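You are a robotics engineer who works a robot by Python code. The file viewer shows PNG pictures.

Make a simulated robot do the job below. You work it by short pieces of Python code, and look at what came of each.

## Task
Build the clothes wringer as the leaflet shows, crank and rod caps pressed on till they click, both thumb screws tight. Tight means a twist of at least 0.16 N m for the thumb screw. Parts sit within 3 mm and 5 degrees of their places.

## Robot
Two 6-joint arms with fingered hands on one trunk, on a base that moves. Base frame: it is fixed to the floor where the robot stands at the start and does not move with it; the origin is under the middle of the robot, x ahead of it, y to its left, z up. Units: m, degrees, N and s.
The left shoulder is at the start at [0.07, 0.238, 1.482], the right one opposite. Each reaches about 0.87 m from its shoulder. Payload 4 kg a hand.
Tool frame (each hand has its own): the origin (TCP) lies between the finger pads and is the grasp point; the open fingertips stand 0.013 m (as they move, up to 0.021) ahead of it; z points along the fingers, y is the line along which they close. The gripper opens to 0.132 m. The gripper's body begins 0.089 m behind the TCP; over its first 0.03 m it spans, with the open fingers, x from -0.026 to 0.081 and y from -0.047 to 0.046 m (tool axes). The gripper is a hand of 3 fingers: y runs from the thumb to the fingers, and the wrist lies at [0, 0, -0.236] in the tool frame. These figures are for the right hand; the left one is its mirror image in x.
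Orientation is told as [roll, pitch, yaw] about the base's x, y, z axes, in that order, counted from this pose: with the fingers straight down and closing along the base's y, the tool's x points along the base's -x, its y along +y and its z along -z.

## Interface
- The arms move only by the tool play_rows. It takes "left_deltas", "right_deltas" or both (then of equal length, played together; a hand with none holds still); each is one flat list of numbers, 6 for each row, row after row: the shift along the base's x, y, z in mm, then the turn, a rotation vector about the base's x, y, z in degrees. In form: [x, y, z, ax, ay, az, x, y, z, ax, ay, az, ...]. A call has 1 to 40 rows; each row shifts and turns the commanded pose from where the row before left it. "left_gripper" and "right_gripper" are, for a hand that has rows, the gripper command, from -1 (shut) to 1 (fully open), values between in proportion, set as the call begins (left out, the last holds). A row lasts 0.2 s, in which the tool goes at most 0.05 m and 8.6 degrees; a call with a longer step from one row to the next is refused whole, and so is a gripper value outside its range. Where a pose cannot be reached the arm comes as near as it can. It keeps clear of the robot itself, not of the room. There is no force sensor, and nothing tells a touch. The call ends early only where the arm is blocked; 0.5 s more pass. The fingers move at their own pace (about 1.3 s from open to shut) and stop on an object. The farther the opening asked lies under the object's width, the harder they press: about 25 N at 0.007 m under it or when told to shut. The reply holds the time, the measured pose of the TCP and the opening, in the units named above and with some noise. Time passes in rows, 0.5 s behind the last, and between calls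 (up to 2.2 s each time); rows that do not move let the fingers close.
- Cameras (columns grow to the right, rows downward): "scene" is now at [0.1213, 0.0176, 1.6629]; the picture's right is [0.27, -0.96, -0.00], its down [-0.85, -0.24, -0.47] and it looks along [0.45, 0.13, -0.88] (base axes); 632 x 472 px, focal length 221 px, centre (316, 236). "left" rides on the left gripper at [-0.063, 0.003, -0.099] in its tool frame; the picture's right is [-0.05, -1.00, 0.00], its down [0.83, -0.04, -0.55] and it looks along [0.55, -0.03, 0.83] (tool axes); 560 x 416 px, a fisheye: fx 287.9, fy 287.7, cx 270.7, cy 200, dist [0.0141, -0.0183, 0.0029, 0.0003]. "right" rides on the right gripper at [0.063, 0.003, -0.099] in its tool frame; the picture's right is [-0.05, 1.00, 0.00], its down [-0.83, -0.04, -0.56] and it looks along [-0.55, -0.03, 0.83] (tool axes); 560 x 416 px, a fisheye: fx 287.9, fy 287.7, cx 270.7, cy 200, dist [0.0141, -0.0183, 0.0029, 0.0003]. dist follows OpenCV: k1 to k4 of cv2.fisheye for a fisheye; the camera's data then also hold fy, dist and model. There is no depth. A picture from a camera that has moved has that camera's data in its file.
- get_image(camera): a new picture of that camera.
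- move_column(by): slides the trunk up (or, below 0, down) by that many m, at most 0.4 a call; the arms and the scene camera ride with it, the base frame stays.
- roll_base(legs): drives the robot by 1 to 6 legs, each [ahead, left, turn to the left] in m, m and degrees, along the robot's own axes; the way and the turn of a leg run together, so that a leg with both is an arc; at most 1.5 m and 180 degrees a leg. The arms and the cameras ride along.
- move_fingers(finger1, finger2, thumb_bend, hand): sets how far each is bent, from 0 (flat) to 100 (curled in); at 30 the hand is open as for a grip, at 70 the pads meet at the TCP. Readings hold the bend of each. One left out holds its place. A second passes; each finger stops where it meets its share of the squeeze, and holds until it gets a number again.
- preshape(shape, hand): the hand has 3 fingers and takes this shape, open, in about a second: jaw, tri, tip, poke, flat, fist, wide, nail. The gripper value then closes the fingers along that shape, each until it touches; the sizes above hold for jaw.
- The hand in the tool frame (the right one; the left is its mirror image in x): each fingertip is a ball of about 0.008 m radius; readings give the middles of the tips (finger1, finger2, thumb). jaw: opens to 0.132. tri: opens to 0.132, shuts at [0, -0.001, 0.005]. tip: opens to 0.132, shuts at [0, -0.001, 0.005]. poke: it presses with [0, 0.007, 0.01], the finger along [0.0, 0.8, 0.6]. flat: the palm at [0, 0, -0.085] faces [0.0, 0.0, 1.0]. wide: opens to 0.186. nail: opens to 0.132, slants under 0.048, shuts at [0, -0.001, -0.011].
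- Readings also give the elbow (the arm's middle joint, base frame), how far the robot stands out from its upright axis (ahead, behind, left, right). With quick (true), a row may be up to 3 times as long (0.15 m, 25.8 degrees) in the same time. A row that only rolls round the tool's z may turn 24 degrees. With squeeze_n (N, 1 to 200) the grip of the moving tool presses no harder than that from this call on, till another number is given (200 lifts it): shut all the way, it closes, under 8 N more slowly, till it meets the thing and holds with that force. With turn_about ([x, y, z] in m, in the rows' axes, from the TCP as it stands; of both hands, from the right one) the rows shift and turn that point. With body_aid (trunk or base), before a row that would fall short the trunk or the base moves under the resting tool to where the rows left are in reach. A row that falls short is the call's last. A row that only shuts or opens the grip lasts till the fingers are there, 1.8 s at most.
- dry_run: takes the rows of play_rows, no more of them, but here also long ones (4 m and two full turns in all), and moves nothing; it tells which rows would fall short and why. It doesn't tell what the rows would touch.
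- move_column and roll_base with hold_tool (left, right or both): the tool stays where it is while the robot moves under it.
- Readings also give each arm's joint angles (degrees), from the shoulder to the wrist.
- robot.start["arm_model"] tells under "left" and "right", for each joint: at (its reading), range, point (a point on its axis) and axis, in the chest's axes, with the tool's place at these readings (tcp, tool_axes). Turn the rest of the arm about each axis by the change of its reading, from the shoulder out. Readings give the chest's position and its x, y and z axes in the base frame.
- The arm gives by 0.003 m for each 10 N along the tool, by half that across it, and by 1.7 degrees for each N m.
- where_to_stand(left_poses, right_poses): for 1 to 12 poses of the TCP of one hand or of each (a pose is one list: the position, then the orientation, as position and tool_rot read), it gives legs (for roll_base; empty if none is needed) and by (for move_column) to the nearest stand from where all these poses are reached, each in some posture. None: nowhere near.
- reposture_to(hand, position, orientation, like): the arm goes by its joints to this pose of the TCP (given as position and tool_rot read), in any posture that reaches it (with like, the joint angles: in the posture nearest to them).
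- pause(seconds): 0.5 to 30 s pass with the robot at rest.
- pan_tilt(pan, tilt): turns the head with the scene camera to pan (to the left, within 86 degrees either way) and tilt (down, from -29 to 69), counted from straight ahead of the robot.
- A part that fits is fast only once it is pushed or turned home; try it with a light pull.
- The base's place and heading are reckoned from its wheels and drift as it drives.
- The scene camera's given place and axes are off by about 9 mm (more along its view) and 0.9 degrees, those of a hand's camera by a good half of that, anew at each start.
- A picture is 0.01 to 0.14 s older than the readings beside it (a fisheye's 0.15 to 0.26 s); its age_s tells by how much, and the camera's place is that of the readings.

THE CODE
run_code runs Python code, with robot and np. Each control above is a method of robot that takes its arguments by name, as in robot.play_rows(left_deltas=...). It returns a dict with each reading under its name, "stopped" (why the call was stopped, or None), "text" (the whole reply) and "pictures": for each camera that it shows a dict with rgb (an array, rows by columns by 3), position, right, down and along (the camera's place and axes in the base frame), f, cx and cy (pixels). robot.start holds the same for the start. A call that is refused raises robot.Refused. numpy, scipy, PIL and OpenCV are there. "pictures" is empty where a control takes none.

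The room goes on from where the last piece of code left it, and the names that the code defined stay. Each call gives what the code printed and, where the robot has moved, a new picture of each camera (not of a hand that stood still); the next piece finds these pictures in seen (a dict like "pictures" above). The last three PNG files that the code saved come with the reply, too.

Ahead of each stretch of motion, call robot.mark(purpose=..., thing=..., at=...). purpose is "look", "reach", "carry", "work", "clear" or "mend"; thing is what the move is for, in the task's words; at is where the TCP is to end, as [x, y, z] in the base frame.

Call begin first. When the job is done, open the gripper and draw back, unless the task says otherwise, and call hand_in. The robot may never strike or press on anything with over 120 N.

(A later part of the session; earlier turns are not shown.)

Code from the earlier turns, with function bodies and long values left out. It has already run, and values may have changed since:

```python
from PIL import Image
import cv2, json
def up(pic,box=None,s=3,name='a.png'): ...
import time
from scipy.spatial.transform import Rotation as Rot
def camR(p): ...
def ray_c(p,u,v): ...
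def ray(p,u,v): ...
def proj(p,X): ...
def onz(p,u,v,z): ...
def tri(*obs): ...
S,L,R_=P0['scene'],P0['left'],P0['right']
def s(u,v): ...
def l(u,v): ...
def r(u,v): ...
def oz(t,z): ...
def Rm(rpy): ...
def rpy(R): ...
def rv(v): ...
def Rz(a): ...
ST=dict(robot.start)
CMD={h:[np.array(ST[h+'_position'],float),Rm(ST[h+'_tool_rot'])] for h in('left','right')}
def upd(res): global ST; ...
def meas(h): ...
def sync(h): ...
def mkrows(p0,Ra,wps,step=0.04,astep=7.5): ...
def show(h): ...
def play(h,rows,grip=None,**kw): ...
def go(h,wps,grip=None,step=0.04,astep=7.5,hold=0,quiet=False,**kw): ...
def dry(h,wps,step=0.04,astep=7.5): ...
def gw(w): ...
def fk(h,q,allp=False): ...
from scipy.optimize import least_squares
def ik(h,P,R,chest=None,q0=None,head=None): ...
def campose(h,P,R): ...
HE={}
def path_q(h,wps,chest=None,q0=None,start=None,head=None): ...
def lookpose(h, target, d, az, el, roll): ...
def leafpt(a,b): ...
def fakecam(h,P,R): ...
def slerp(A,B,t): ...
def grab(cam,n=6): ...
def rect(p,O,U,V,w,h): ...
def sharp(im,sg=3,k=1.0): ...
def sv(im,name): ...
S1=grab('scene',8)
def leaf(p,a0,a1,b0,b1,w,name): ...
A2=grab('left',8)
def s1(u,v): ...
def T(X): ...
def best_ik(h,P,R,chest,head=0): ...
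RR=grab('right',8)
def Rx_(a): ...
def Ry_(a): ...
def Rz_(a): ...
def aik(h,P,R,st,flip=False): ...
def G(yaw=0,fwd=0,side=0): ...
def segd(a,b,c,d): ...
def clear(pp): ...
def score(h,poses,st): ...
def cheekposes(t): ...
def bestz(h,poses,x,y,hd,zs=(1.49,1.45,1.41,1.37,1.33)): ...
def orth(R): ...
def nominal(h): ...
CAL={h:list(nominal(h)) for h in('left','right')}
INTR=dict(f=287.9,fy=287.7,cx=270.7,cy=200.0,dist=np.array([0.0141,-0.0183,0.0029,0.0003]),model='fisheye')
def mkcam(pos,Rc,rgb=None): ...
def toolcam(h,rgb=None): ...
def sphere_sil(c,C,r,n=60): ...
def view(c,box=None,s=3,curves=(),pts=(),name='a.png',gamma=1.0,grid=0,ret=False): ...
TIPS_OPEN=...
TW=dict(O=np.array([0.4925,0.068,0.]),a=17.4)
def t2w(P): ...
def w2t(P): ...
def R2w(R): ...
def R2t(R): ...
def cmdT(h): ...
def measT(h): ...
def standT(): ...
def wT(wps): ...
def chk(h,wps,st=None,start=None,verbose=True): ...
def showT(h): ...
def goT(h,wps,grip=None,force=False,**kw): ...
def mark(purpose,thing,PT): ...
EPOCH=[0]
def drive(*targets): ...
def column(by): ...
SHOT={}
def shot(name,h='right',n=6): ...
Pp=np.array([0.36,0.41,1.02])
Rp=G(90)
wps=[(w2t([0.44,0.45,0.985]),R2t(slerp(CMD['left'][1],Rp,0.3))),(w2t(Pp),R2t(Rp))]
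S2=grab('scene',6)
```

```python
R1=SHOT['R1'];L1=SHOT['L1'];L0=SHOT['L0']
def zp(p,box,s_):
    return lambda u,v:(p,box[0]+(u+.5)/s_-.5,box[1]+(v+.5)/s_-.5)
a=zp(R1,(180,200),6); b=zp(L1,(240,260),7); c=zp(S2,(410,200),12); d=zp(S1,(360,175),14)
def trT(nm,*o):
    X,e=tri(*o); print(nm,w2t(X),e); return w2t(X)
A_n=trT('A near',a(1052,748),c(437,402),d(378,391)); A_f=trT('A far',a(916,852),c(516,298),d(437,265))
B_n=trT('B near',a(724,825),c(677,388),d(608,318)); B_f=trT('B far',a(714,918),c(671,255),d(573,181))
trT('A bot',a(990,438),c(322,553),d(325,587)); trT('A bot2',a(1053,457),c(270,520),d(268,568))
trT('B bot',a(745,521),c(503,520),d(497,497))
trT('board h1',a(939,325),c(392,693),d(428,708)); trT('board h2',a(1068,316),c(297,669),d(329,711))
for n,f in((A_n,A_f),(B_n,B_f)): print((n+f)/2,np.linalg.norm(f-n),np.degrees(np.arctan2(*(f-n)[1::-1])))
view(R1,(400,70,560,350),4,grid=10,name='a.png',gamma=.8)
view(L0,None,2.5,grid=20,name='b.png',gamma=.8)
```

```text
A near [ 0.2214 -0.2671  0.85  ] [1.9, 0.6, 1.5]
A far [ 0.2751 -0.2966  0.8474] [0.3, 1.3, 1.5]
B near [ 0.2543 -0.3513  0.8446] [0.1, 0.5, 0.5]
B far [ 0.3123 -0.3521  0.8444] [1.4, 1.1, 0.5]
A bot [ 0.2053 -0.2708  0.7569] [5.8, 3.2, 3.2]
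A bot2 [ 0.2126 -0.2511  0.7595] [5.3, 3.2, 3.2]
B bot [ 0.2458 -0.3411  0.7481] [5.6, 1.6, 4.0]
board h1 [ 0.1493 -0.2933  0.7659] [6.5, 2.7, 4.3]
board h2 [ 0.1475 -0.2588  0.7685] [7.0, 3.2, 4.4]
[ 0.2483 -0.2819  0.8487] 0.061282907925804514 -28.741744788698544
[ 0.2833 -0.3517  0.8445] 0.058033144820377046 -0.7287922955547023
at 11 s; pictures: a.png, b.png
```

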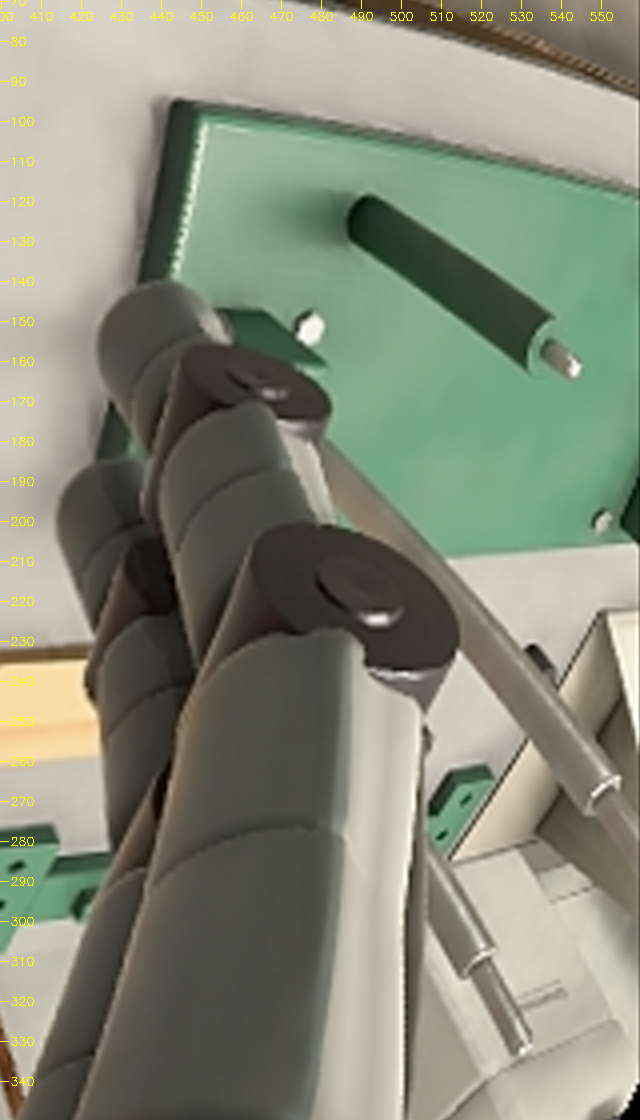

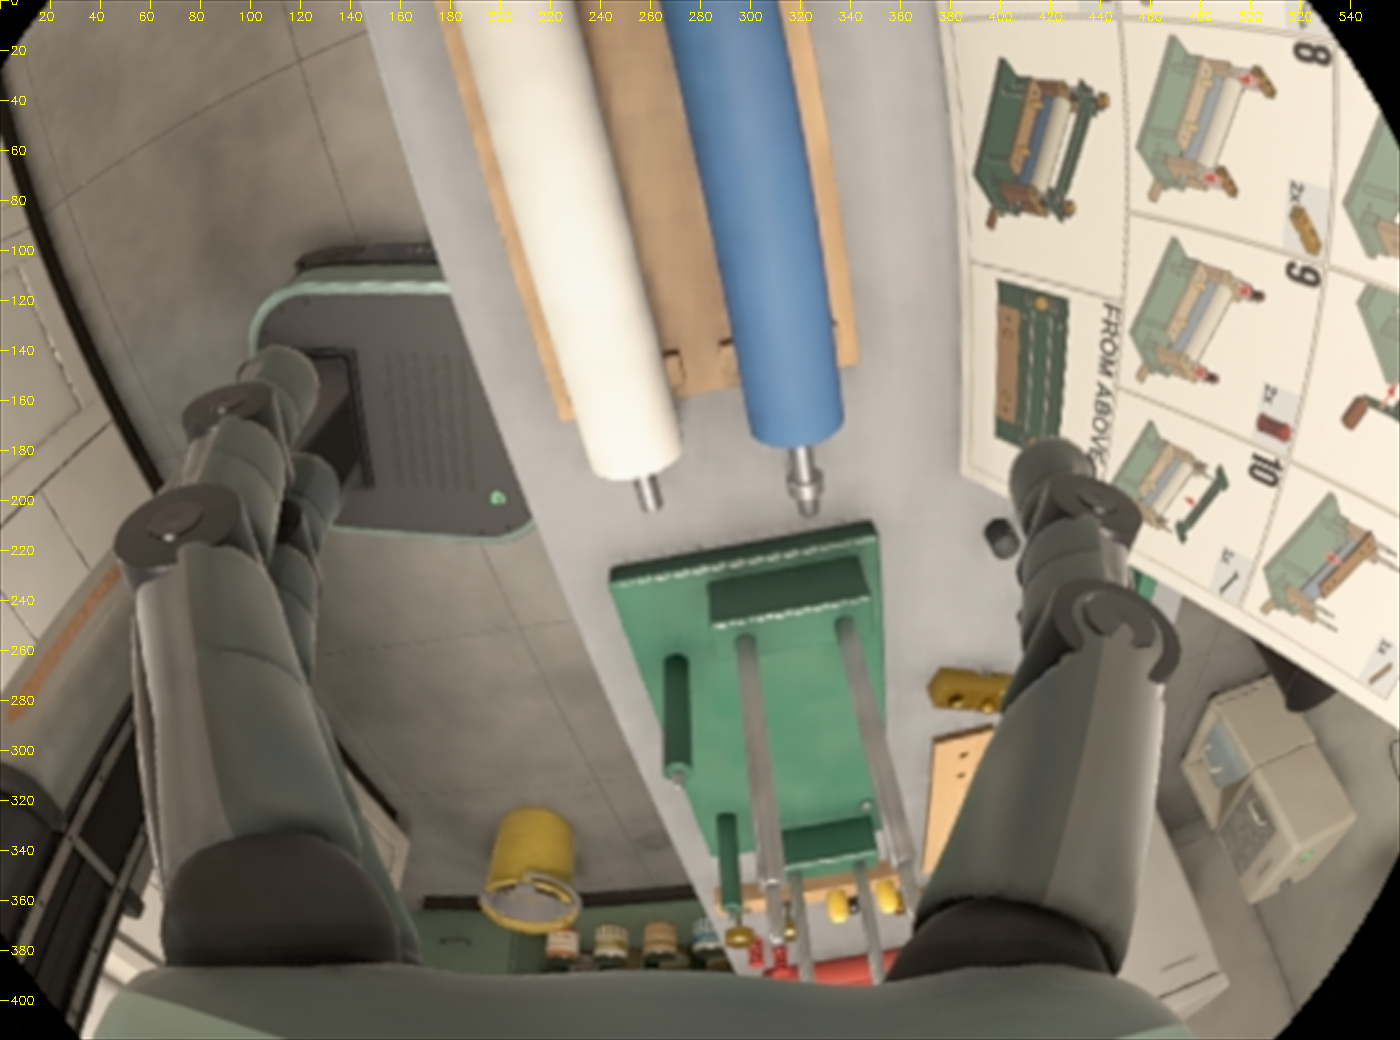

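```python
VW=dict(S1=(S1,'scene',0),S2=(S2,'scene',1),L=(L,'left',0),L0=(L0,'left',0),L1=(L1,'left',1),R_=(RR,'right',0),R1=(R1,'right',1))
def Z(n,x0,y0,s_): return lambda u,v:(n,x0+(u+.5)/s_-.5,y0+(v+.5)/s_-.5)
zl=Z('L',0,0,2.5);zl0=Z('L0',0,0,2.5);zl1=Z('L1',240,260,7);zs1=Z('S1',180,150,4.5);zs1b=Z('S1',360,175,14);zs2=Z('S2',410,200,12)
zr=Z('R_',-0.5,0.5,2.5);zr1=Z('R1',180,200,6);zr1b=Z('R1',400,70,4);zrb=Z('R_',335-90-.5,265+.5,8)
OBS=dict(
 pBL=[zl(668,313),zl0(878,535),zl1(742,238)],pFL=[zl0(610,586),zl1(148,236),zs1(494,568)],
 pFR=[zl(1170,441),zl0(712,857),zl1(110,748),zr1b(203,112),zs1(874,556),zr(1305,393)],pBR=[zl(1184,236),zl1(520,750)],
 sBL=[zl(769,326),zs1(557,426),zr1b(601,521)],sBR=[zl(1118,266),zs1(791,420),zl0(867,805),zl1(503,705)],sFL=[zl(791,443),zs1(556,505)],
 sFR=[zl(1114,381),zl1(287,706),zr1b(309,325),zr(1352,470)],
 postL=[zl(850,580),zl0(678,783),zl1(228,700),zs1(570,503)],postR=[zl(1161,509),zr1b(571,367),zs1(807,494)],
 rFL=[zl(769,703),zl0(778,938),zs1(498,388)],rBL=[zl(744,601),zs1(497,325)],rFR=[zl(1360,543),zs1(894,378),zs2(270,786)],rBR=[zr1b(523,1048),zs1(880,315),zs2(282,594)],
 shFR=[zr1b(602,793),zl(1330,513)],shBR=[zr1b(480,963),zl(1357,415)],shFL=[zl(764,657),zl0(771,885)],shBL=[zl(740,553),zl0(904,862)],
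 h1=[zr1(939,325),zs2(392,693),zs1b(428,708),zl(1290,124)],h2=[zr1(1068,316),zs2(297,669),zs1b(329,711),zl(1260,124)],
 h3=[zl(1108,127),zl0(961,772),zl1(718,671),zs1(784,345)],h4=[zl(1063,130),zl0(963,755),zl1(738,635),zs1(753,348)],
 An=[zr1(1052,748),zs2(437,402),zs1b(378,391)],Af=[zr1(916,852),zs2(516,298),zs1b(437,265)],Bn=[zr1(724,825),zs2(677,388),zs1b(608,318)],Bf=[zr1(714,918),zs2(671,255),zs1b(573,181)],
 Ab=[zr1(990,438),zs2(322,553),zs1b(325,587)],
 sp1=[zr(889,567),('R1',193.5,104),zs1(1180,541)],sp2=[zr(811,627),('R1',154.5,133),zs1(1224,512)],
 br1=[zr1(555,232),zrb(1303,178)],br2=[zr1(636,395),zrb(1367,288)],
 tb1=[zr1(1345,518),zs2(29,384),zs1(803,268)],tb2=[zr1(1316,578),zs2(35,323),zs1(802,247)],tb3=[zr1(1290,631),zs2(41,262),zs1(801,226)],
 lf=[zl(598,232),zs1(475,370),zl0(962,472),zl1(950,152)],tFR=[zr(468,577),zs1(1416,590),('R1',40,94)])
names=list(OBS); vn=list(VW)
X0=np.array([tri(*[(VW[v][0],u,w) for v,u,w in OBS[n]])[0] for n in names])
def bacam(v,x):
    p,cam,ep=VW[v]; m=x[:18].reshape(3,6)[['scene','left','right'].index(cam)]; n=x[21:21+6*len(vn)].reshape(-1,6)[vn.index(v)]
    C=camR(p); pos=np.array(p['position'])+C@m[:3]/1000+n[:3]/1000; C=rv(n[3:])@C@rv(m[3:])
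    if ep==0: pos=Rz(x[20])@pos+[x[18]/1000,x[19]/1000,0]; C=Rz(x[20])@C
    c=dict(p); c['position']=pos; c['right'],c['down'],c['along']=C.T; return c
def bares(x):
    cs={v:bacam(v,x) for v in vn}; X=x[21+6*len(vn):].reshape(-1,3)/1000; r_=[]
    for i,n in enumerate(names):
        for v,u,w in OBS[n]: r_+=list((proj(cs[v],X[i])-[u,w])/0.5)
    pr=np.r_[[6,6,9,.6,.6,.6],[3,3,5,.35,.35,.35]*2,[4,4,.4],[1,1,1,.08,.08,.08]*len(vn)]
    return np.r_[r_,x[:len(pr)]/pr]
x0=np.r_[np.zeros(21+6*len(vn)),X0.ravel()*1000]
so=least_squares(bares,x0,loss='soft_l1',f_scale=1.5); xb=so.x
print(xb[:18].reshape(3,6),xb[18:21]); print(xb[21:21+6*len(vn)].reshape(-1,6))
XB=dict(zip(names,xb[21+6*len(vn):].reshape(-1,3)/1000)); k=0
for n in names:
    m=len(OBS[n]); print(n,w2t(XB[n]),np.round(np.linalg.norm(so.fun[k:k+2*m].reshape(-1,2),axis=1)*.5,1)); k+=2*m
```

```text
[[ -0.3965   2.1406 -17.4666  -0.5884   0.1749   0.7625]
 [  3.4314  -0.7845  -0.7822  -0.117    0.3982   0.0239]
 [  0.8567  -0.371    1.3787  -0.2469  -0.1115  -0.4708]] [ 2.3324 -0.6656 -0.0174]
[[-0.3167 -0.1649  0.0522 -0.0199  0.0228 -0.0335]
 [ 0.1477  0.1975  0.0378  0.0227 -0.0072  0.0221]
 [-0.017  -0.1496 -0.9313  0.0003 -0.0002 -0.0389]
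 [ 0.7066  0.0445  1.6629 -0.0244 -0.0534  0.7802]
 [-0.5206 -0.0799 -0.3542  0.0079  0.039  -0.0932]
 [-0.1777  0.2296 -0.3378 -0.0184  0.0065 -0.0042]
 [ 0.211  -0.0748  0.2658  0.0078 -0.0159  0.0164]]
pBL [0.0562 0.1616 0.7925] [0.1 0.3 0.3]
pFL [-0.1055  0.1652  0.7951] [0.2 0.4 0.5]
pFR [-0.112  -0.1792  0.7955] [1.3 0.6 0.5 0.3 1.4 2.4]
pBR [ 0.0493 -0.1786  0.7979] [0.4 0.8]
sBL [0.0366 0.1061 0.7994] [0.1 0.3 0.2]
sBR [ 0.034  -0.1232  0.7996] [0.4 0.5 0.5 0.3]
sFL [-0.0454  0.1072  0.7968] [0.1 0.2]
sFR [-0.0473 -0.1224  0.7996] [0.2 0.3 0.8 1.4]
postL [-0.0818  0.0926  0.894 ] [0.3 1.2 0.6 0.3]
postR [-0.0838 -0.1062  0.8949] [0.1 0.1 0.6]
rFL [-0.0303  0.1418  1.0124] [0.2 0.2 0.7]
rBL [0.0241 0.1415 1.0113] [0. 0.]
rFR [-0.0356 -0.1582  1.0113] [0.  0.3 0.3]
rBR [ 0.0211 -0.1582  1.0126] [0.1 0.4 0.1]
shFR [-0.0341 -0.1561  0.9867] [0.2 0.2]
shBR [ 0.0221 -0.1565  0.9869] [0.  0.1]
shFL [-0.0309  0.1417  0.9871] [0. 0.]
shBL [0.0258 0.1407 0.9871] [0. 0.]
h1 [ 0.1215 -0.2964  0.7864] [0.1 0.1 0.2 0.1]
h2 [ 0.1213 -0.2637  0.7865] [0.2 0.2 0.3 0.3]
h3 [ 0.1216 -0.1284  0.7863] [0.1 0.7 0.5 0.4]
h4 [ 0.1212 -0.0953  0.7878] [0.7 0.7 0.2 0.2]
An [ 0.1946 -0.2721  0.8646] [0.  0.2 0.2]
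Af [ 0.2449 -0.3001  0.8639] [0.  0.  0.1]
Bn [ 0.2207 -0.3519  0.8647] [0.  0.2 0.2]
Bf [ 0.2773 -0.3528  0.864 ] [0.  0.1 0.1]
Ab [ 0.177  -0.2748  0.776 ] [0.1 0.2 0.1]
sp1 [-0.1097 -0.455   0.8146] [0.6 0.4 0.2]
sp2 [-0.0843 -0.5016  0.8149] [0.2 0.2 0.2]
br1 [ 0.0731 -0.3873  0.8006] [0.3 0.4]
br2 [ 0.1263 -0.3709  0.8002] [0. 0.]
tb1 [ 0.2171 -0.1612  0.7855] [0.  0.3 0.3]
tb2 [ 0.2452 -0.1628  0.7858] [0.1 0.2 0.2]
tb3 [ 0.2731 -0.1639  0.7858] [0.1 0.2 0.1]
lf [0.1118 0.1884 0.7851] [0.1 0.7 0.2 0.2]
tFR [-0.152  -0.6761  0.7814] [0.2 0.6 0.3]
at 11 s; pictures: none, as the robot has not moved
```

```python
from scipy.ndimage import map_coordinates
def perp(n):
    n=np.array(n,float); n/=np.linalg.norm(n); a=np.cross(n,[0.13,0.29,0.95] if abs(n[2])<.8 else [0.97,0.2,0.1]); a/=np.linalg.norm(a); return n,a,np.cross(n,a)
class M:
    """model in mm"""
    def __init__(s): s.e=[]; s.sol=[]
    def Seg(s,a,b,n=8): s.e.append(('seg',np.array(a,float),np.array(b,float),n))
    def Cir(s,c,ax,r,n=20): s.e.append(('cir',np.array(c,float),perp(ax),r,n))
    def Sph(s,c,r,n=40): s.e.append(('sph',np.array(c,float),r,n))
    def Box(s,lo,hi,n=(8,8,8)):
        lo=np.array(lo,float);hi=np.array(hi,float); s.sol.append(('box',lo,hi))
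        if n is None: return
        for k in range(3):
            i,j=(k+1)%3,(k+2)%3
            for u in(lo[i],hi[i]):
                for v in(lo[j],hi[j]):
                    a=np.zeros(3);a[i]=u;a[j]=v;b=a.copy();a[k]=lo[k];b[k]=hi[k]
                    if n[k]: s.Seg(a,b,n[k])
    def Cyl(s,a,b,r,n=8,ends=(16,16),solid=True):
        a=np.array(a,float);b=np.array(b,float)
        if solid: s.sol.append(('cyl',a,b,r))
        if n: s.e.append(('sil',a,b,r,n))
        for c,k in zip((a,b),ends):
            if k: s.Cir(c,b-a,r,k)
    def samples(s,o):
        P=[];D=[]
        for e in s.e:
            if e[0]=='seg':
                t=((np.arange(e[3])+.9)/(e[3]+.8))[:,None]; d=e[2]-e[1]; P.append(e[1]+t*d); D.append(np.tile(d/np.linalg.norm(d),(e[3],1)))
            elif e[0]=='cir':
                t=(np.arange(e[4])*2*np.pi/e[4])[:,None]; _,a,b=e[2]; P.append(e[1]+e[3]*(np.cos(t)*a+np.sin(t)*b)); D.append(-np.sin(t)*a+np.cos(t)*b)
            elif e[0]=='sph':
                d=e[1]-o; Dd=np.linalg.norm(d); d,a,b=perp(d); r_=e[2]; t=(np.arange(e[3])*2*np.pi/e[3])[:,None]
                P.append(o+d*(Dd-r_*r_/Dd)+r_*np.sqrt(1-r_*r_/Dd/Dd)*(np.cos(t)*a+np.sin(t)*b)); D.append(-np.sin(t)*a+np.cos(t)*b)
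            else:
                _,a,b,r_,n=e; d=b-a; ax=d/np.linalg.norm(d); v=o-a; v=v-ax*(v@ax); Dd=max(np.linalg.norm(v),r_*1.001); v=v/np.linalg.norm(v); w=np.cross(ax,v)
                t=((np.arange(n)+.9)/(n+.8))[:,None]
                for sg in(1,-1):
                    P.append(a+t*d+r_*(v*r_/Dd+sg*w*np.sqrt(1-(r_/Dd)**2))); D.append(np.tile(ax,(n,1)))
        if not P: return np.zeros((0,3)),np.zeros((0,3))
        return np.vstack(P),np.vstack(D)
    def hit(s,o,P,grow=-0.15):
        d=P-o; occ=np.zeros(len(P),bool)
        with np.errstate(all='ignore'):
          for so_ in s.sol:
            if so_[0]=='box':
                t1=(so_[1]-grow-o)/d;t2=(so_[2]+grow-o)/d
                a=np.minimum(t1,t2).max(1);b=np.maximum(t1,t2).min(1)
            else:
                _,A,B,r_=so_; Ln=np.linalg.norm(B-A); ax=(B-A)/Ln; oz_=(o-A)@ax; dz=d@ax; op=o-A-ax*oz_; dp=d-dz[:,None]*ax
                qa=(dp*dp).sum(1);qb=dp@op;qc=op@op-(r_+grow)**2; di=qb*qb-qa*qc; sq=np.sqrt(np.maximum(di,0))
                t1=(-grow-oz_)/dz;t2=(Ln+grow-oz_)/dz
                a=np.maximum((-qb-sq)/qa,np.minimum(t1,t2));b=np.where(di>0,np.minimum((-qb+sq)/qa,np.maximum(t1,t2)),-9)
            occ|=(a<b)&(a<1)&(b>0)
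        return occ
def vsamples(cam,objs,vis=False):
    """objs: list of (model,R,t in m[,use])"""
    o=np.array(cam['position']); Ps=[];Ds=[];ids=[]
    for k,ob in enumerate(objs):
        if len(ob)>3 and not ob[3]: continue
        m,R,t=ob[:3]; P,D=m.samples((o-t)@R*1000); Ps.append(P@R.T/1000+t); Ds.append(D@R.T); ids.append(np.full(len(P),k))
    P=np.vstack(Ps)
    if not vis: return P
    D=np.vstack(Ds); ok=np.ones(len(P),bool)
    for ob in objs:
        m,R,t=ob[:3]; ok&=~m.hit((o-t)@R*1000,(P-t)@R*1000)
    uv=proj(cam,P); H,W=cam['rgb'].shape[:2]
    ok&=(uv[:,0]>4)&(uv[:,0]<W-5)&(uv[:,1]>4)&(uv[:,1]<H-5)&((P-o)@camR(cam)[:,2]>0.01)
    if cam.get('mask') is not None:
        ii=np.clip(np.round(uv),0,[W-1,H-1]).astype(int); ok&=~cam['mask'][ii[:,1],ii[:,0]]
    tg=proj(cam,P+D*1e-4)-uv; ln=np.linalg.norm(tg,axis=1); tg/=np.maximum(ln,1e-12)[:,None]
    sc=cam['f']*1e-4/np.linalg.norm(P-o,axis=1); ok&=ln>0.12*sc
    return P,uv,tg,ok,np.concatenate(ids)
def findedges(cam,uv,tg,rng,thr=5):
    nr=np.stack([-tg[:,1],tg[:,0]],1); st=0.25; ks=np.arange(-rng-1,rng+1+1e-6,st)
    pts=uv[:,None,None,:]+ks[None,:,None,None]*nr[:,None,None,:]+np.array([-1,0,1.])[None,None,:,None]*tg[:,None,None,:]
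    im=np.asarray(cam['rgb'],np.float32); mx=pts[...,0].reshape(len(uv),-1).astype(np.float32); my=pts[...,1].reshape(len(uv),-1).astype(np.float32)
    pr=cv2.remap(im,mx,my,cv2.INTER_CUBIC).reshape(len(uv),len(ks),3,3).mean(2)
    g=np.linalg.norm(pr[:,4:]-pr[:,:-4],axis=2)/np.sqrt(3); kk=ks[2:-2]
    pk=np.zeros_like(g,bool); pk[:,1:-1]=(g[:,1:-1]>=g[:,:-2])&(g[:,1:-1]>g[:,2:])&(g[:,1:-1]>thr)
    sc=np.where(pk,np.sqrt(g)*np.exp(-.5*(kk/(rng*.7))**2),0); j=np.clip(sc.argmax(1),1,len(kk)-2); i=np.arange(len(uv)); good=sc.max(1)>0
    den=g[i,j-1]-2*g[i,j]+g[i,j+1]; off=kk[j]+st*np.clip(0.5*(g[i,j-1]-g[i,j+1])/np.where(np.abs(den)<1e-9,-1,den),-1,1)
    return uv+off[:,None]*nr,nr,good,np.minimum(1,g[i,j]/20)**.5
def fit(scene,par,free,rngs=(5,3,2,1.5),extra=None,verbose=True,sig=0.7):
    """scene(par)->[(cam,objs)]; free: name->sigma or (sigma,prior mean)"""
    keys=list(free); shp=[np.shape(par[k]) for k in keys]; sz=[int(np.prod(s_)) for s_ in shp]
    x=np.concatenate([np.ravel(par[k]) for k in keys]).astype(float)
    sg=np.concatenate([np.broadcast_to(free[k][0] if isinstance(free[k],tuple) else free[k],s_).ravel() for k,s_ in zip(keys,shp)]).astype(float)
    mu=np.concatenate([np.broadcast_to(free[k][1] if isinstance(free[k],tuple) else par[k],s_).ravel() for k,s_ in zip(keys,shp)]).astype(float)
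    act=np.where(sg>0)[0]
    def mk(x):
        p=dict(par); i=0
        for k,s_,n in zip(keys,shp,sz): p[k]=x[i:i+n].reshape(s_).copy() if s_ else float(x[i]); i+=n
        return p
    for rng in rngs:
        asc=[]
        for cam,objs in scene(mk(x)):
            P,uv,tg,ok,ids=vsamples(cam,objs,True); idx=np.where(ok)[0]
            if len(idx)==0: asc.append((idx,np.zeros((0,2)),np.zeros((0,2)),np.zeros(0))); continue
            f_,nr,good,w=findedges(cam,uv[idx],tg[idx],rng); asc.append((idx[good],f_[good],nr[good],w[good]*cam.get('wt',1)))
        def res(x):
            p=mk(x); o=[((proj(cam,vsamples(cam,objs)[a[0]])-a[1])*a[2]).sum(1) for (cam,objs),a in zip(scene(p),asc)]
            return np.concatenate(o),(np.ravel(extra(p)) if extra else np.zeros(0))
        w0=np.concatenate([a[3] for a in asc]); r0,e0=res(x); J=np.zeros((len(r0),len(act))); Je=np.zeros((len(e0),len(act)))
        for c_,i in enumerate(act):
            xx=x.copy(); xx[i]+=0.01; r1,e1=res(xx); J[:,c_]=(r1-r0)/.01; Je[:,c_]=(e1-e0)/.01
        dx=np.zeros(len(act))
        for it in range(12):
            r_=r0+J@dx; c_=max(0.35,rng*(0.5 if it<3 else .2)); w=w0**2/(1+(r_/c_)**2)/sig**2
            Hh=(J*w[:,None]).T@J+np.diag(1/sg[act]**2)+Je.T@Je
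            dx=-np.linalg.solve(Hh,(J*w[:,None]).T@r0+(x-mu)[act]/sg[act]**2+Je.T@e0)
        x[act]+=dx
    r0,e0=res(x); p=mk(x); sd=np.zeros(len(x)); sd[act]=np.sqrt(np.diag(np.linalg.inv(Hh))); sdp=mk(sd)
    if verbose:
        i=0;o=[]
        for a in asc: n=len(a[0]); o.append('%d:%.2f'%(n,np.median(np.abs(r0[i:i+n])) if n else 0)); i+=n
        print('edges n:median px',o)
        for k in keys: print('  ',k,np.round(p[k],2),'+-',np.round(sdp[k],2))
    return p
def over(cam,objs,box=None,s=3,name='a.png',gamma=.8,grid=20,pad=12,ret=False,pts=(),curves=()):
    P,uv,tg,ok,ids=vsamples(cam,objs,True)
    if box is None:
        box=np.r_[uv[ok].min(0)-pad,uv[ok].max(0)+pad]; box=np.clip(box,0,[cam['rgb'].shape[1],cam['rgb'].shape[0]]*2)
    if s is None: s=min(1200/(box[2]-box[0]),900/(box[3]-box[1]),10)
    cs=[np.array([u-t*.7,u+t*.7]) for u,t in zip(uv[ok],tg[ok])]
    return view(cam,box,s,cs+list(curves),pts=pts,name=name,gamma=gamma,grid=grid,ret=ret)
def pose(v): return rv(v[3:6]),np.array(v[:3])/1000
# ---- models (mm; z from the table top)
SH=dict(pl=np.array([-104.,58,171,16]),ped=np.array([44.,15,46]),rod=np.array([28.,149.5,5,3.2,207,232]),post=np.array([-78.,99.5,7,104,2.8,114]),
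 cheek=np.array([42.,10,86,6.3,30,5.5]),board=np.array([120.,25,8,100,67,3]),brass=np.array([42.,11,19,5.5]),bar=np.array([42.,15,8,16,3.5]))
def m_base(p):
    m=M(); x0,x1,y,t=p['pl']; m.Box((x0,-y,0),(x1,y,t),(14,24,0)); rx,ry,r1,r2,z1,z2=p['rod']; a,b,zp_=p['ped']
    for sy in(-1,1):
        m.Box((-a,sy*ry-b,t),(a,sy*ry+b,zp_),(10,4,4))
        for sx in(-1,1):
            c=np.array([sx*rx,sy*ry,0]); m.Cyl(c+[0,0,zp_],c+[0,0,z1],r1,20,(0,12)); m.Cyl(c+[0,0,z1],c+[0,0,z2],r2,6,(0,8))
        px,py,pr,pz,pr2,pz2=p['post']; c=np.array([px,sy*py,0]); m.Cyl(c+[0,0,t],c+[0,0,pz],pr,12,(12,12)); m.Cyl(c+[0,0,pz],c+[0,0,pz2],pr2,3,(0,8))
    return m
def m_cheek(p):
    a,b,h_,sw,sz,hr=p['cheek']; m=M(); m.Box((-a,-b,0),(a,b,sz),None); m.Box((-a,-b,0),(-sw,b,h_),None); m.Box((sw,-b,0),(a,b,h_),None)
    pg=[(-a,0),(a,0),(a,h_),(sw,h_),(sw,sz),(-sw,sz),(-sw,h_),(-a,h_)]; ns=[14,16,7,9,2,9,7,16]
    for i,(x,z) in enumerate(pg):
        x2,z2=pg[(i+1)%8]; m.Seg((x,-b,z),(x,b,z),6)
        for y in(-b,b): m.Seg((x,y,z),(x2,y,z2),ns[i])
    for sx in(-1,1): m.Cir((sx*p['rod'][0],0,h_),(0,0,1),hr,16)
    return m
def m_board(p):
    a,b,t,h1,h2,hr=p['board']; m=M(); m.Box((-b,-a,0),(b,a,t),(8,26,0))
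    for y in(-h1,-h2,h2,h1): m.Cir((0,y,t),(0,0,1),hr,10)
    return m
def m_brass(p):
    a,b,t,hr=p['brass']; m=M(); m.Box((-a,-b,0),(a,b,t),(12,6,4))
    for sx in(-1,1): m.Cir((sx*p['rod'][0],0,t),(0,0,1),hr,14)
    return m
def m_bar(p):
    a,b,t,w,hr=p['bar']; rx,ry=p['rod'][:2]; m=M(); m.Box((-w,-ry+b,0),(w,ry-b,t),(0,24,0))
    for sy in(-1,1):
        m.Box((-a,sy*ry-b,0),(a,sy*ry+b,t),(10,6,0))
        for x in(-rx,0,rx): m.Cir((x,sy*ry,t),(0,0,1),hr,10)
    return m
def polymask(polys):
    m=np.zeros((416,560),np.uint8)
    for pg in polys: cv2.fillPoly(m,[np.array(pg,np.int32)],1)
    yy,xx=np.mgrid[:416,:560]; m[np.hypot(xx-270.7,yy-200)>312]=1; m[383:]=1
    return m>0
MASK_OPEN=dict(right=polymask([[(97,172),(122,169),(137,182),(137,262),(165,325),(182,385),(78,385),(64,290),(56,255),(74,225),(74,200)],[(420,140),(450,135),(486,160),(490,195),(518,215),(518,240),(505,385),(380,385),(395,340),(420,280),(420,230),(410,190),(425,178)]]),
 left=polymask([[(90,140),(120,135),(131,150),(126,178),(138,190),(130,270),(172,385),(60,385),(52,240),(42,215),(66,190),(70,160)],[(402,175),(435,171),(461,200),(458,230),(476,250),(468,285),(460,385),(350,385),(396,280),(403,235)]]))
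PAR=dict(SH); zt=780.
PAR.update(zt=zt,base=np.array([-5,-8,-0.7]),cheekA=np.array([219.7,-286.1,-29.1]),cheekB=np.array([249,-352.3,-1.]),boardp=np.array([121.4,-196,0.]),brassR=np.array([99.7,-379.1,17.1]),brassL=np.array([112,-10,-20.]),barp=np.array([245,-12,-.5]))
def flat(p,k): v=p[k]; return Rz(v[2]),np.array([v[0],v[1],p['zt']])/1000
def objs0(p):
    ch=m_cheek(p); br=m_brass(p)
    return [(m_base(p),*flat(p,'base')),(ch,*flat(p,'cheekA')),(ch,*flat(p,'cheekB')),(m_board(p),*flat(p,'boardp')),(br,*flat(p,'brassR')),(br,*flat(p,'brassL')),(m_bar(p),*flat(p,'barp'))]
def camT(c):
    c=dict(c); C=R2t(camR(c)); c['position']=w2t(c['position']); c['right'],c['down'],c['along']=C.T; return c
cl=camT(bacam('L',xb)); cr=camT(bacam('R1',xb)); cl['mask']=MASK_OPEN['left']; cr['mask']=MASK_OPEN['right']
print(onz(cl,*zl(954,85)[1:],.799),onz(cl,*zl(928,176)[1:],.799))
over(cl,objs0(PAR),(230,0,560,300),4,'a.png'); over(cr,objs0(PAR),(240,80,560,370),4,'b.png')
```

```text
[ 0.1562 -0.0235  0.799 ] [0.1066 0.0001 0.799 ]
at 11 s; pictures: a.png, b.png
```

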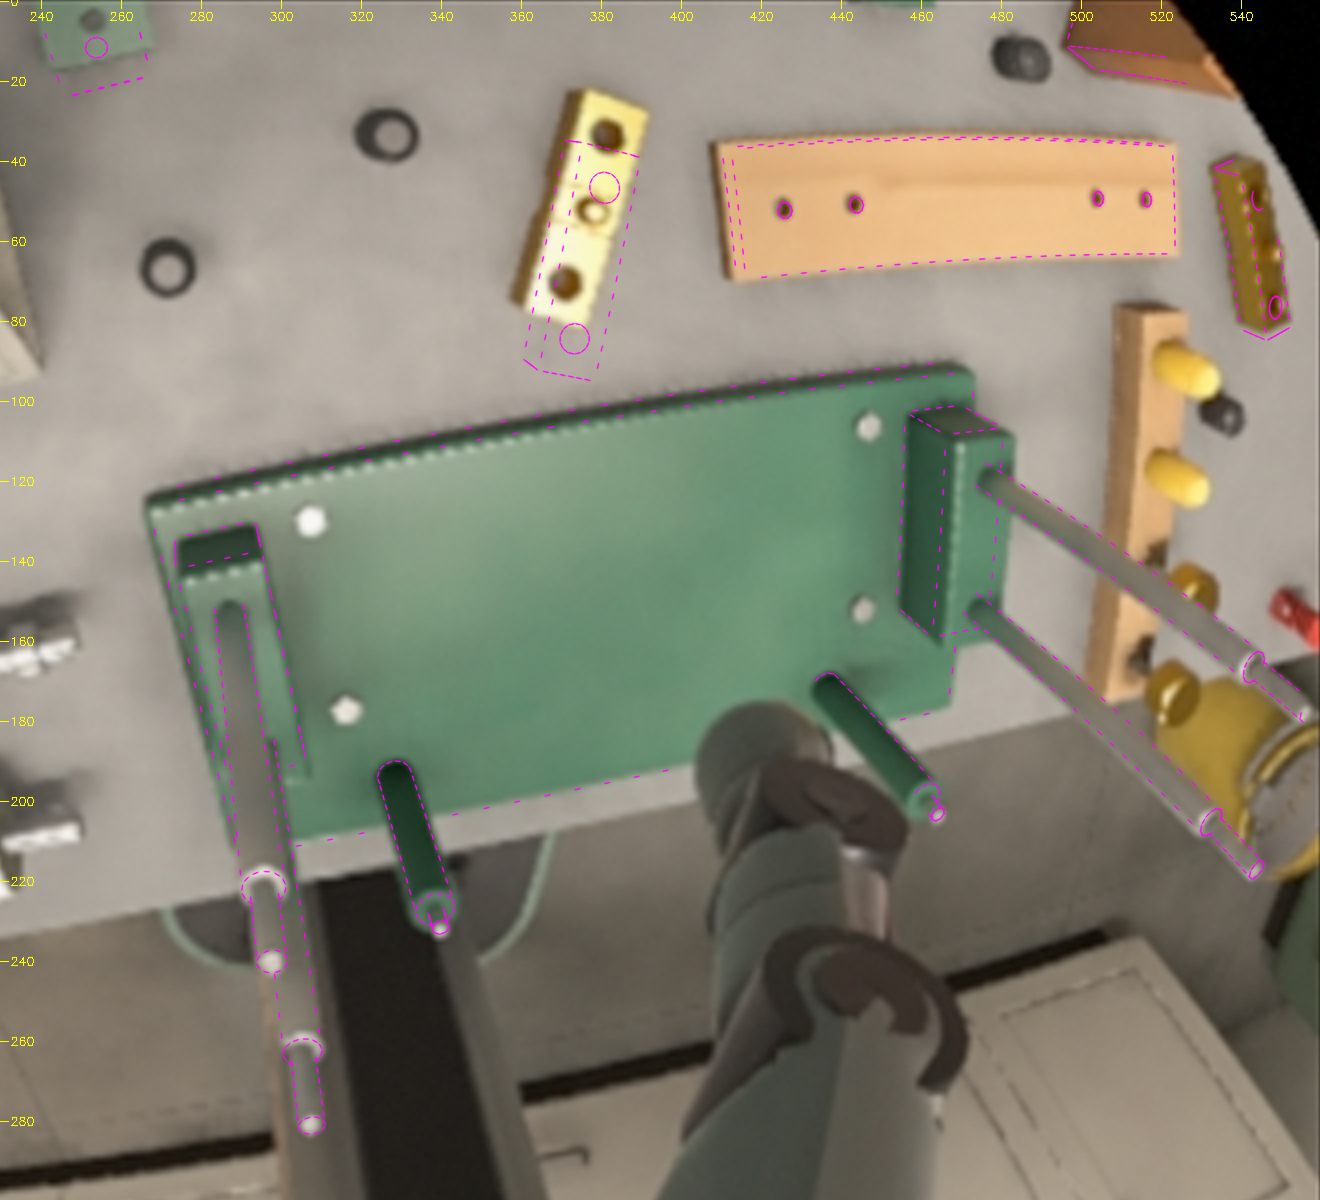

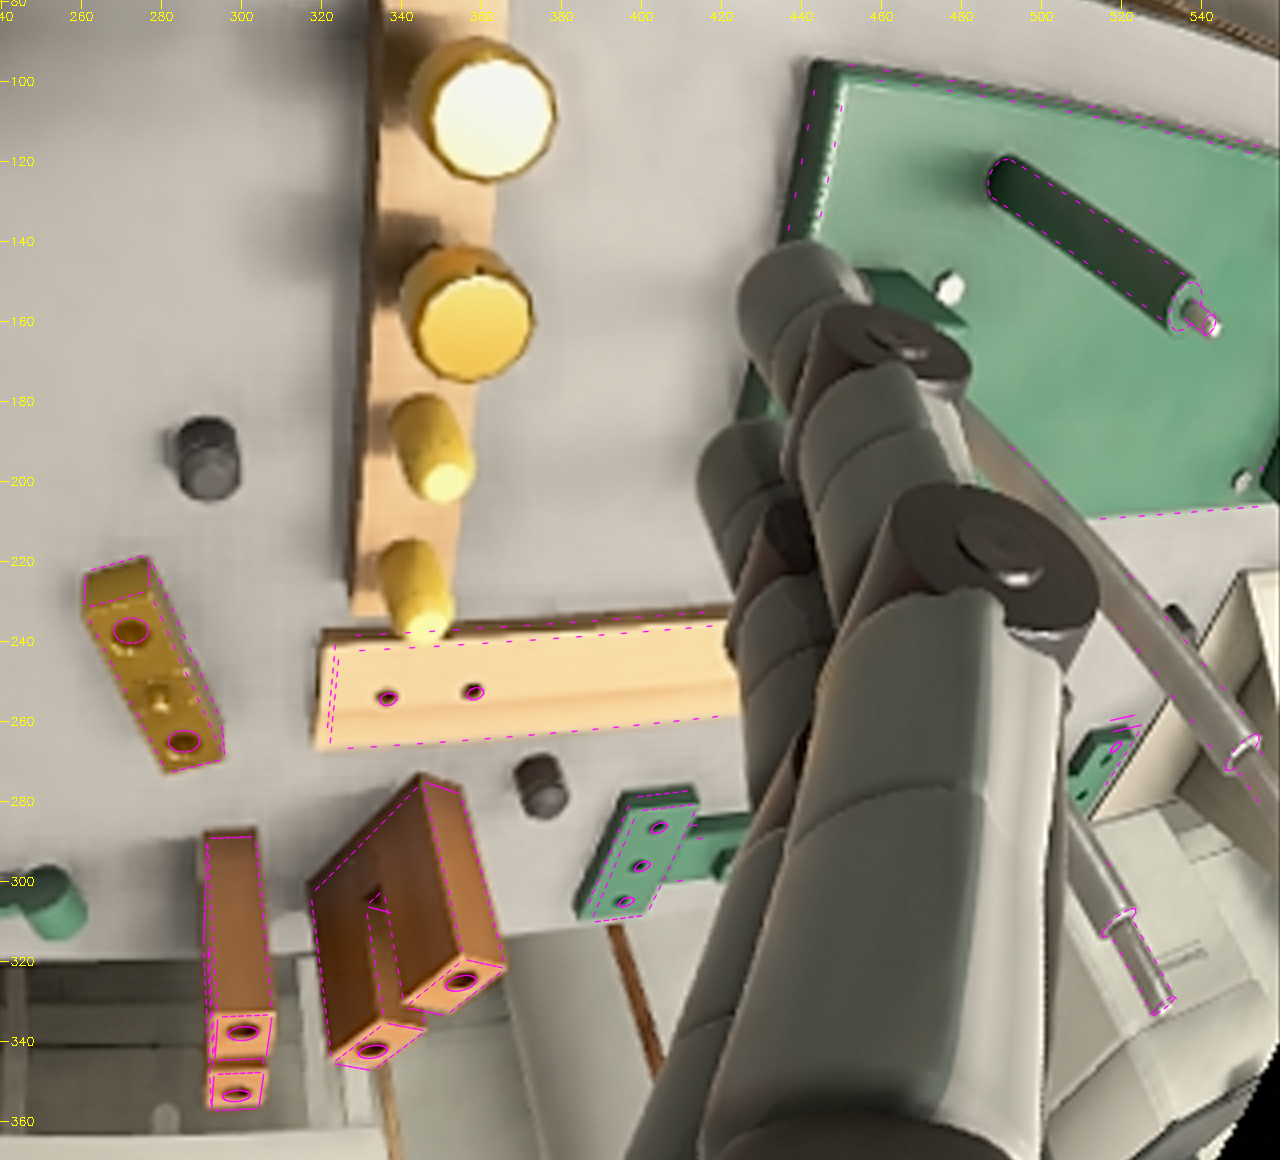

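```python
# re-centre the table frame on the wringer
old=dict(TW); TW['O']=t2w([-0.005,-0.008,0]); TW['a']=old['a']-0.7
PAR['brassL']=np.array([131.4,-11.7,-25.4]); PAR['barp']=np.array([248,-13,0.5])
for k in('cheekA','cheekB','boardp','brassR','brassL','barp'):
    v=PAR[k]; q=Rz(0.7)@np.array([v[0]+5,v[1]+8,0]); PAR[k]=np.array([q[0],q[1],v[2]+0.7])
PAR['base']=np.zeros(3); PAR['ped']=np.array([44.,14,50]); PAR['board']=np.array([124.,26,8,100,67,3]); PAR['pl']=np.array([-104.,58,172,16]); PAR['bar']=np.array([42.,17,8,16,3.5])
RODS0=[np.array([dx,dy,0]) for dx in(-.028,.028) for dy in (-.15,.15)]
# nominal mounts
NOM={}
for h,names_ in(('left',['L1']),('right',['R0','R1'])):
    Rs=[HE[h][1]]+[SHOT[n]['tcp'][1].T@camR(SHOT[n]) for n in names_]
    NOM[h]=(nominal(h)[0],orth(np.mean(Rs,0)))
Lst=dict(L); Lst.update(tcp=(np.array(robot.start['left_position']),Rm(robot.start['left_tool_rot'])),epoch=0,hand='left',tips=TIPS_OPEN['left']); SHOT['Ls']=Lst
for n in('Ls','L0','L1','R0','R1'): SHOT[n]['mask']=MASK_OPEN[SHOT[n]['hand']]; SHOT[n]['TW']=dict(TW)
def toolW(p):
    h=p['hand']; Rc=camR(p)@NOM[h][1].T; Pc=np.array(p['position'])-Rc@NOM[h][0]
    return (Pc+p['tcp'][0])/2,orth(Rc+p['tcp'][1])
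def toolT(n,par):
    p=SHOT[n]
    if 'tw' not in p: p['tw']=toolW(p)
    P,R=p['tw']; tw=p['TW']; P=Rz(-tw['a'])@(P-tw['O']); R=Rz(-tw['a'])@R
    e=par.get('ep%d'%p['epoch'],np.zeros(3)); P=Rz(e[2])@P+[e[0]/1000,e[1]/1000,0]; R=Rz(e[2])@R
    d=par.get('n_'+n,np.zeros(6)); return P+d[:3]/1000,rv(d[3:])@R
def he(h,par): m=par['he_'+h]; return NOM[h][0]+NOM[h][1]@m[:3]/1000,NOM[h][1]@rv(m[3:])
def cam(n,par=None):
    par=PAR if par is None else par
    p=SHOT[n]; P,R=toolT(n,par); t,C=he(p['hand'],par); c=mkcam(P+R@t,R@C,p['rgb']); c['mask']=p.get('mask'); return c
PAR['he_left']=xb[6:12].copy(); PAR['he_right']=xb[12:18].copy(); PAR['ep0']=np.array([2.3,-1.3,0]); PAR['ep1']=np.zeros(3)
GV=['Ls','L1','R0','R1','L0']
for n in GV: PAR['n_'+n]=np.zeros(6)
PAR['n_L0']=np.array([0,0,1.5,0,0,.8])
NS=np.array([.7,.7,.7,.08,.08,.08]); Z6=np.zeros(6)
def sc0(p):
    ob=objs0(p); return [(cam(n,p),ob) for n in GV]
free={k:2. for k in SH}; free.update({k:np.array([4,4,2.]) for k in('cheekA','cheekB','boardp','brassR','brassL','barp')})
free.update(zt=5.,ep0=np.array([5,5,.5]),ep1=np.array([5,5,.5]),he_left=(np.array([3,3,4,.35,.35,.35]),Z6),he_right=(np.array([3,3,4,.35,.35,.35]),Z6))
for n in GV: free['n_'+n]=(NS,Z6)
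free['n_L0']=np.array([3,3,3,.6,.6,.6])
t0=time.time(); P2=fit(sc0,PAR,free,rngs=(5,4,3,2,1.5)); print(time.time()-t0)
over(cam('Ls',P2),objs0(P2),(230,0,560,300),4,'a.png'); over(cam('R1',P2),objs0(P2),(240,80,560,370),4,'b.png'); over(cam('L1',P2),objs0(P2),(240,270,400,400),7,'c.png')
```

```text
edges n:median px ['856:0.18', '569:0.25', '254:0.23', '791:0.18', '546:0.27']
   pl [-103.67   58.4   173.07   17.97] +- [0.33 0.27 0.48 0.27]
   ped [44.89 13.98 55.7 ] +- [0.22 0.19 0.35]
   rod [ 27.76 149.     5.79   3.48 207.54 233.38] +- [0.09 0.39 0.06 0.11 0.57 0.64]
   post [-77.51  99.36   8.33 104.98   2.49 116.59] +- [0.24 0.3  0.1  0.46 0.21 0.47]
   cheek [41.56 11.7  87.88  6.62 31.16  5.9 ] +- [0.33 0.13 0.37 0.34 0.86 0.22]
   board [124.18  26.42   8.87  99.25  67.02   3.52] +- [0.38 0.14 0.24 0.42 0.4  0.17]
   brass [41.46 11.82 20.32  6.07] +- [0.2  0.12 0.27 0.14]
   bar [36.62 19.22  8.76 17.42  0.36] +- [0.66 0.39 0.47 0.81 0.37]
   cheekA [ 225.53 -273.93  -28.71] +- [0.72 0.76 0.37]
   cheekB [ 255.25 -338.93    0.38] +- [0.9  0.92 0.29]
   boardp [ 129.09 -185.82    0.41] +- [0.37 0.52 0.1 ]
   brassR [ 111.74 -367.78   18.14] +- [0.44 0.94 0.3 ]
   brassL [136.84  -2.72 -25.05] +- [0.41 0.25 0.33]
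   barp [254.68  -0.12   0.85] +- [0.88 0.49 0.17]
   zt 781.41 +- 2.39
   ep0 [ 1.71 -4.11  0.01] +- [1.15 1.1  0.17]
   ep1 [ 1.63 -1.32  0.12] +- [1.31 1.3  0.16]
   he_left [ 1.61  0.97 -2.37 -0.07  0.24  0.06] +- [1.26 1.57 2.17 0.07 0.11 0.14]
   he_right [ 2.31 -2.84  1.26 -0.68  0.2  -0.42] +- [1.92 2.02 2.36 0.09 0.13 0.14]
   n_Ls [ 0.1  -0.12  0.31 -0.01 -0.03 -0.02] +- [0.68 0.68 0.6  0.07 0.07 0.07]
   n_L1 [ 0.   -0.19 -0.21 -0.03 -0.    0.01] +- [0.68 0.67 0.61 0.07 0.07 0.07]
   n_R0 [-0.14  0.   -0.14 -0.01 -0.03  0.03] +- [0.67 0.67 0.58 0.07 0.07 0.07]
   n_R1 [ 0.03  0.17  0.02 -0.01 -0.01 -0.01] +- [0.68 0.67 0.58 0.07 0.07 0.07]
   n_L0 [ 0.42  1.08  1.32 -0.11 -0.41  1.46] +- [1.48 1.34 0.79 0.09 0.09 0.09]
20.77570676803589
at 11 s; pictures: a.png, b.png, c.png
```

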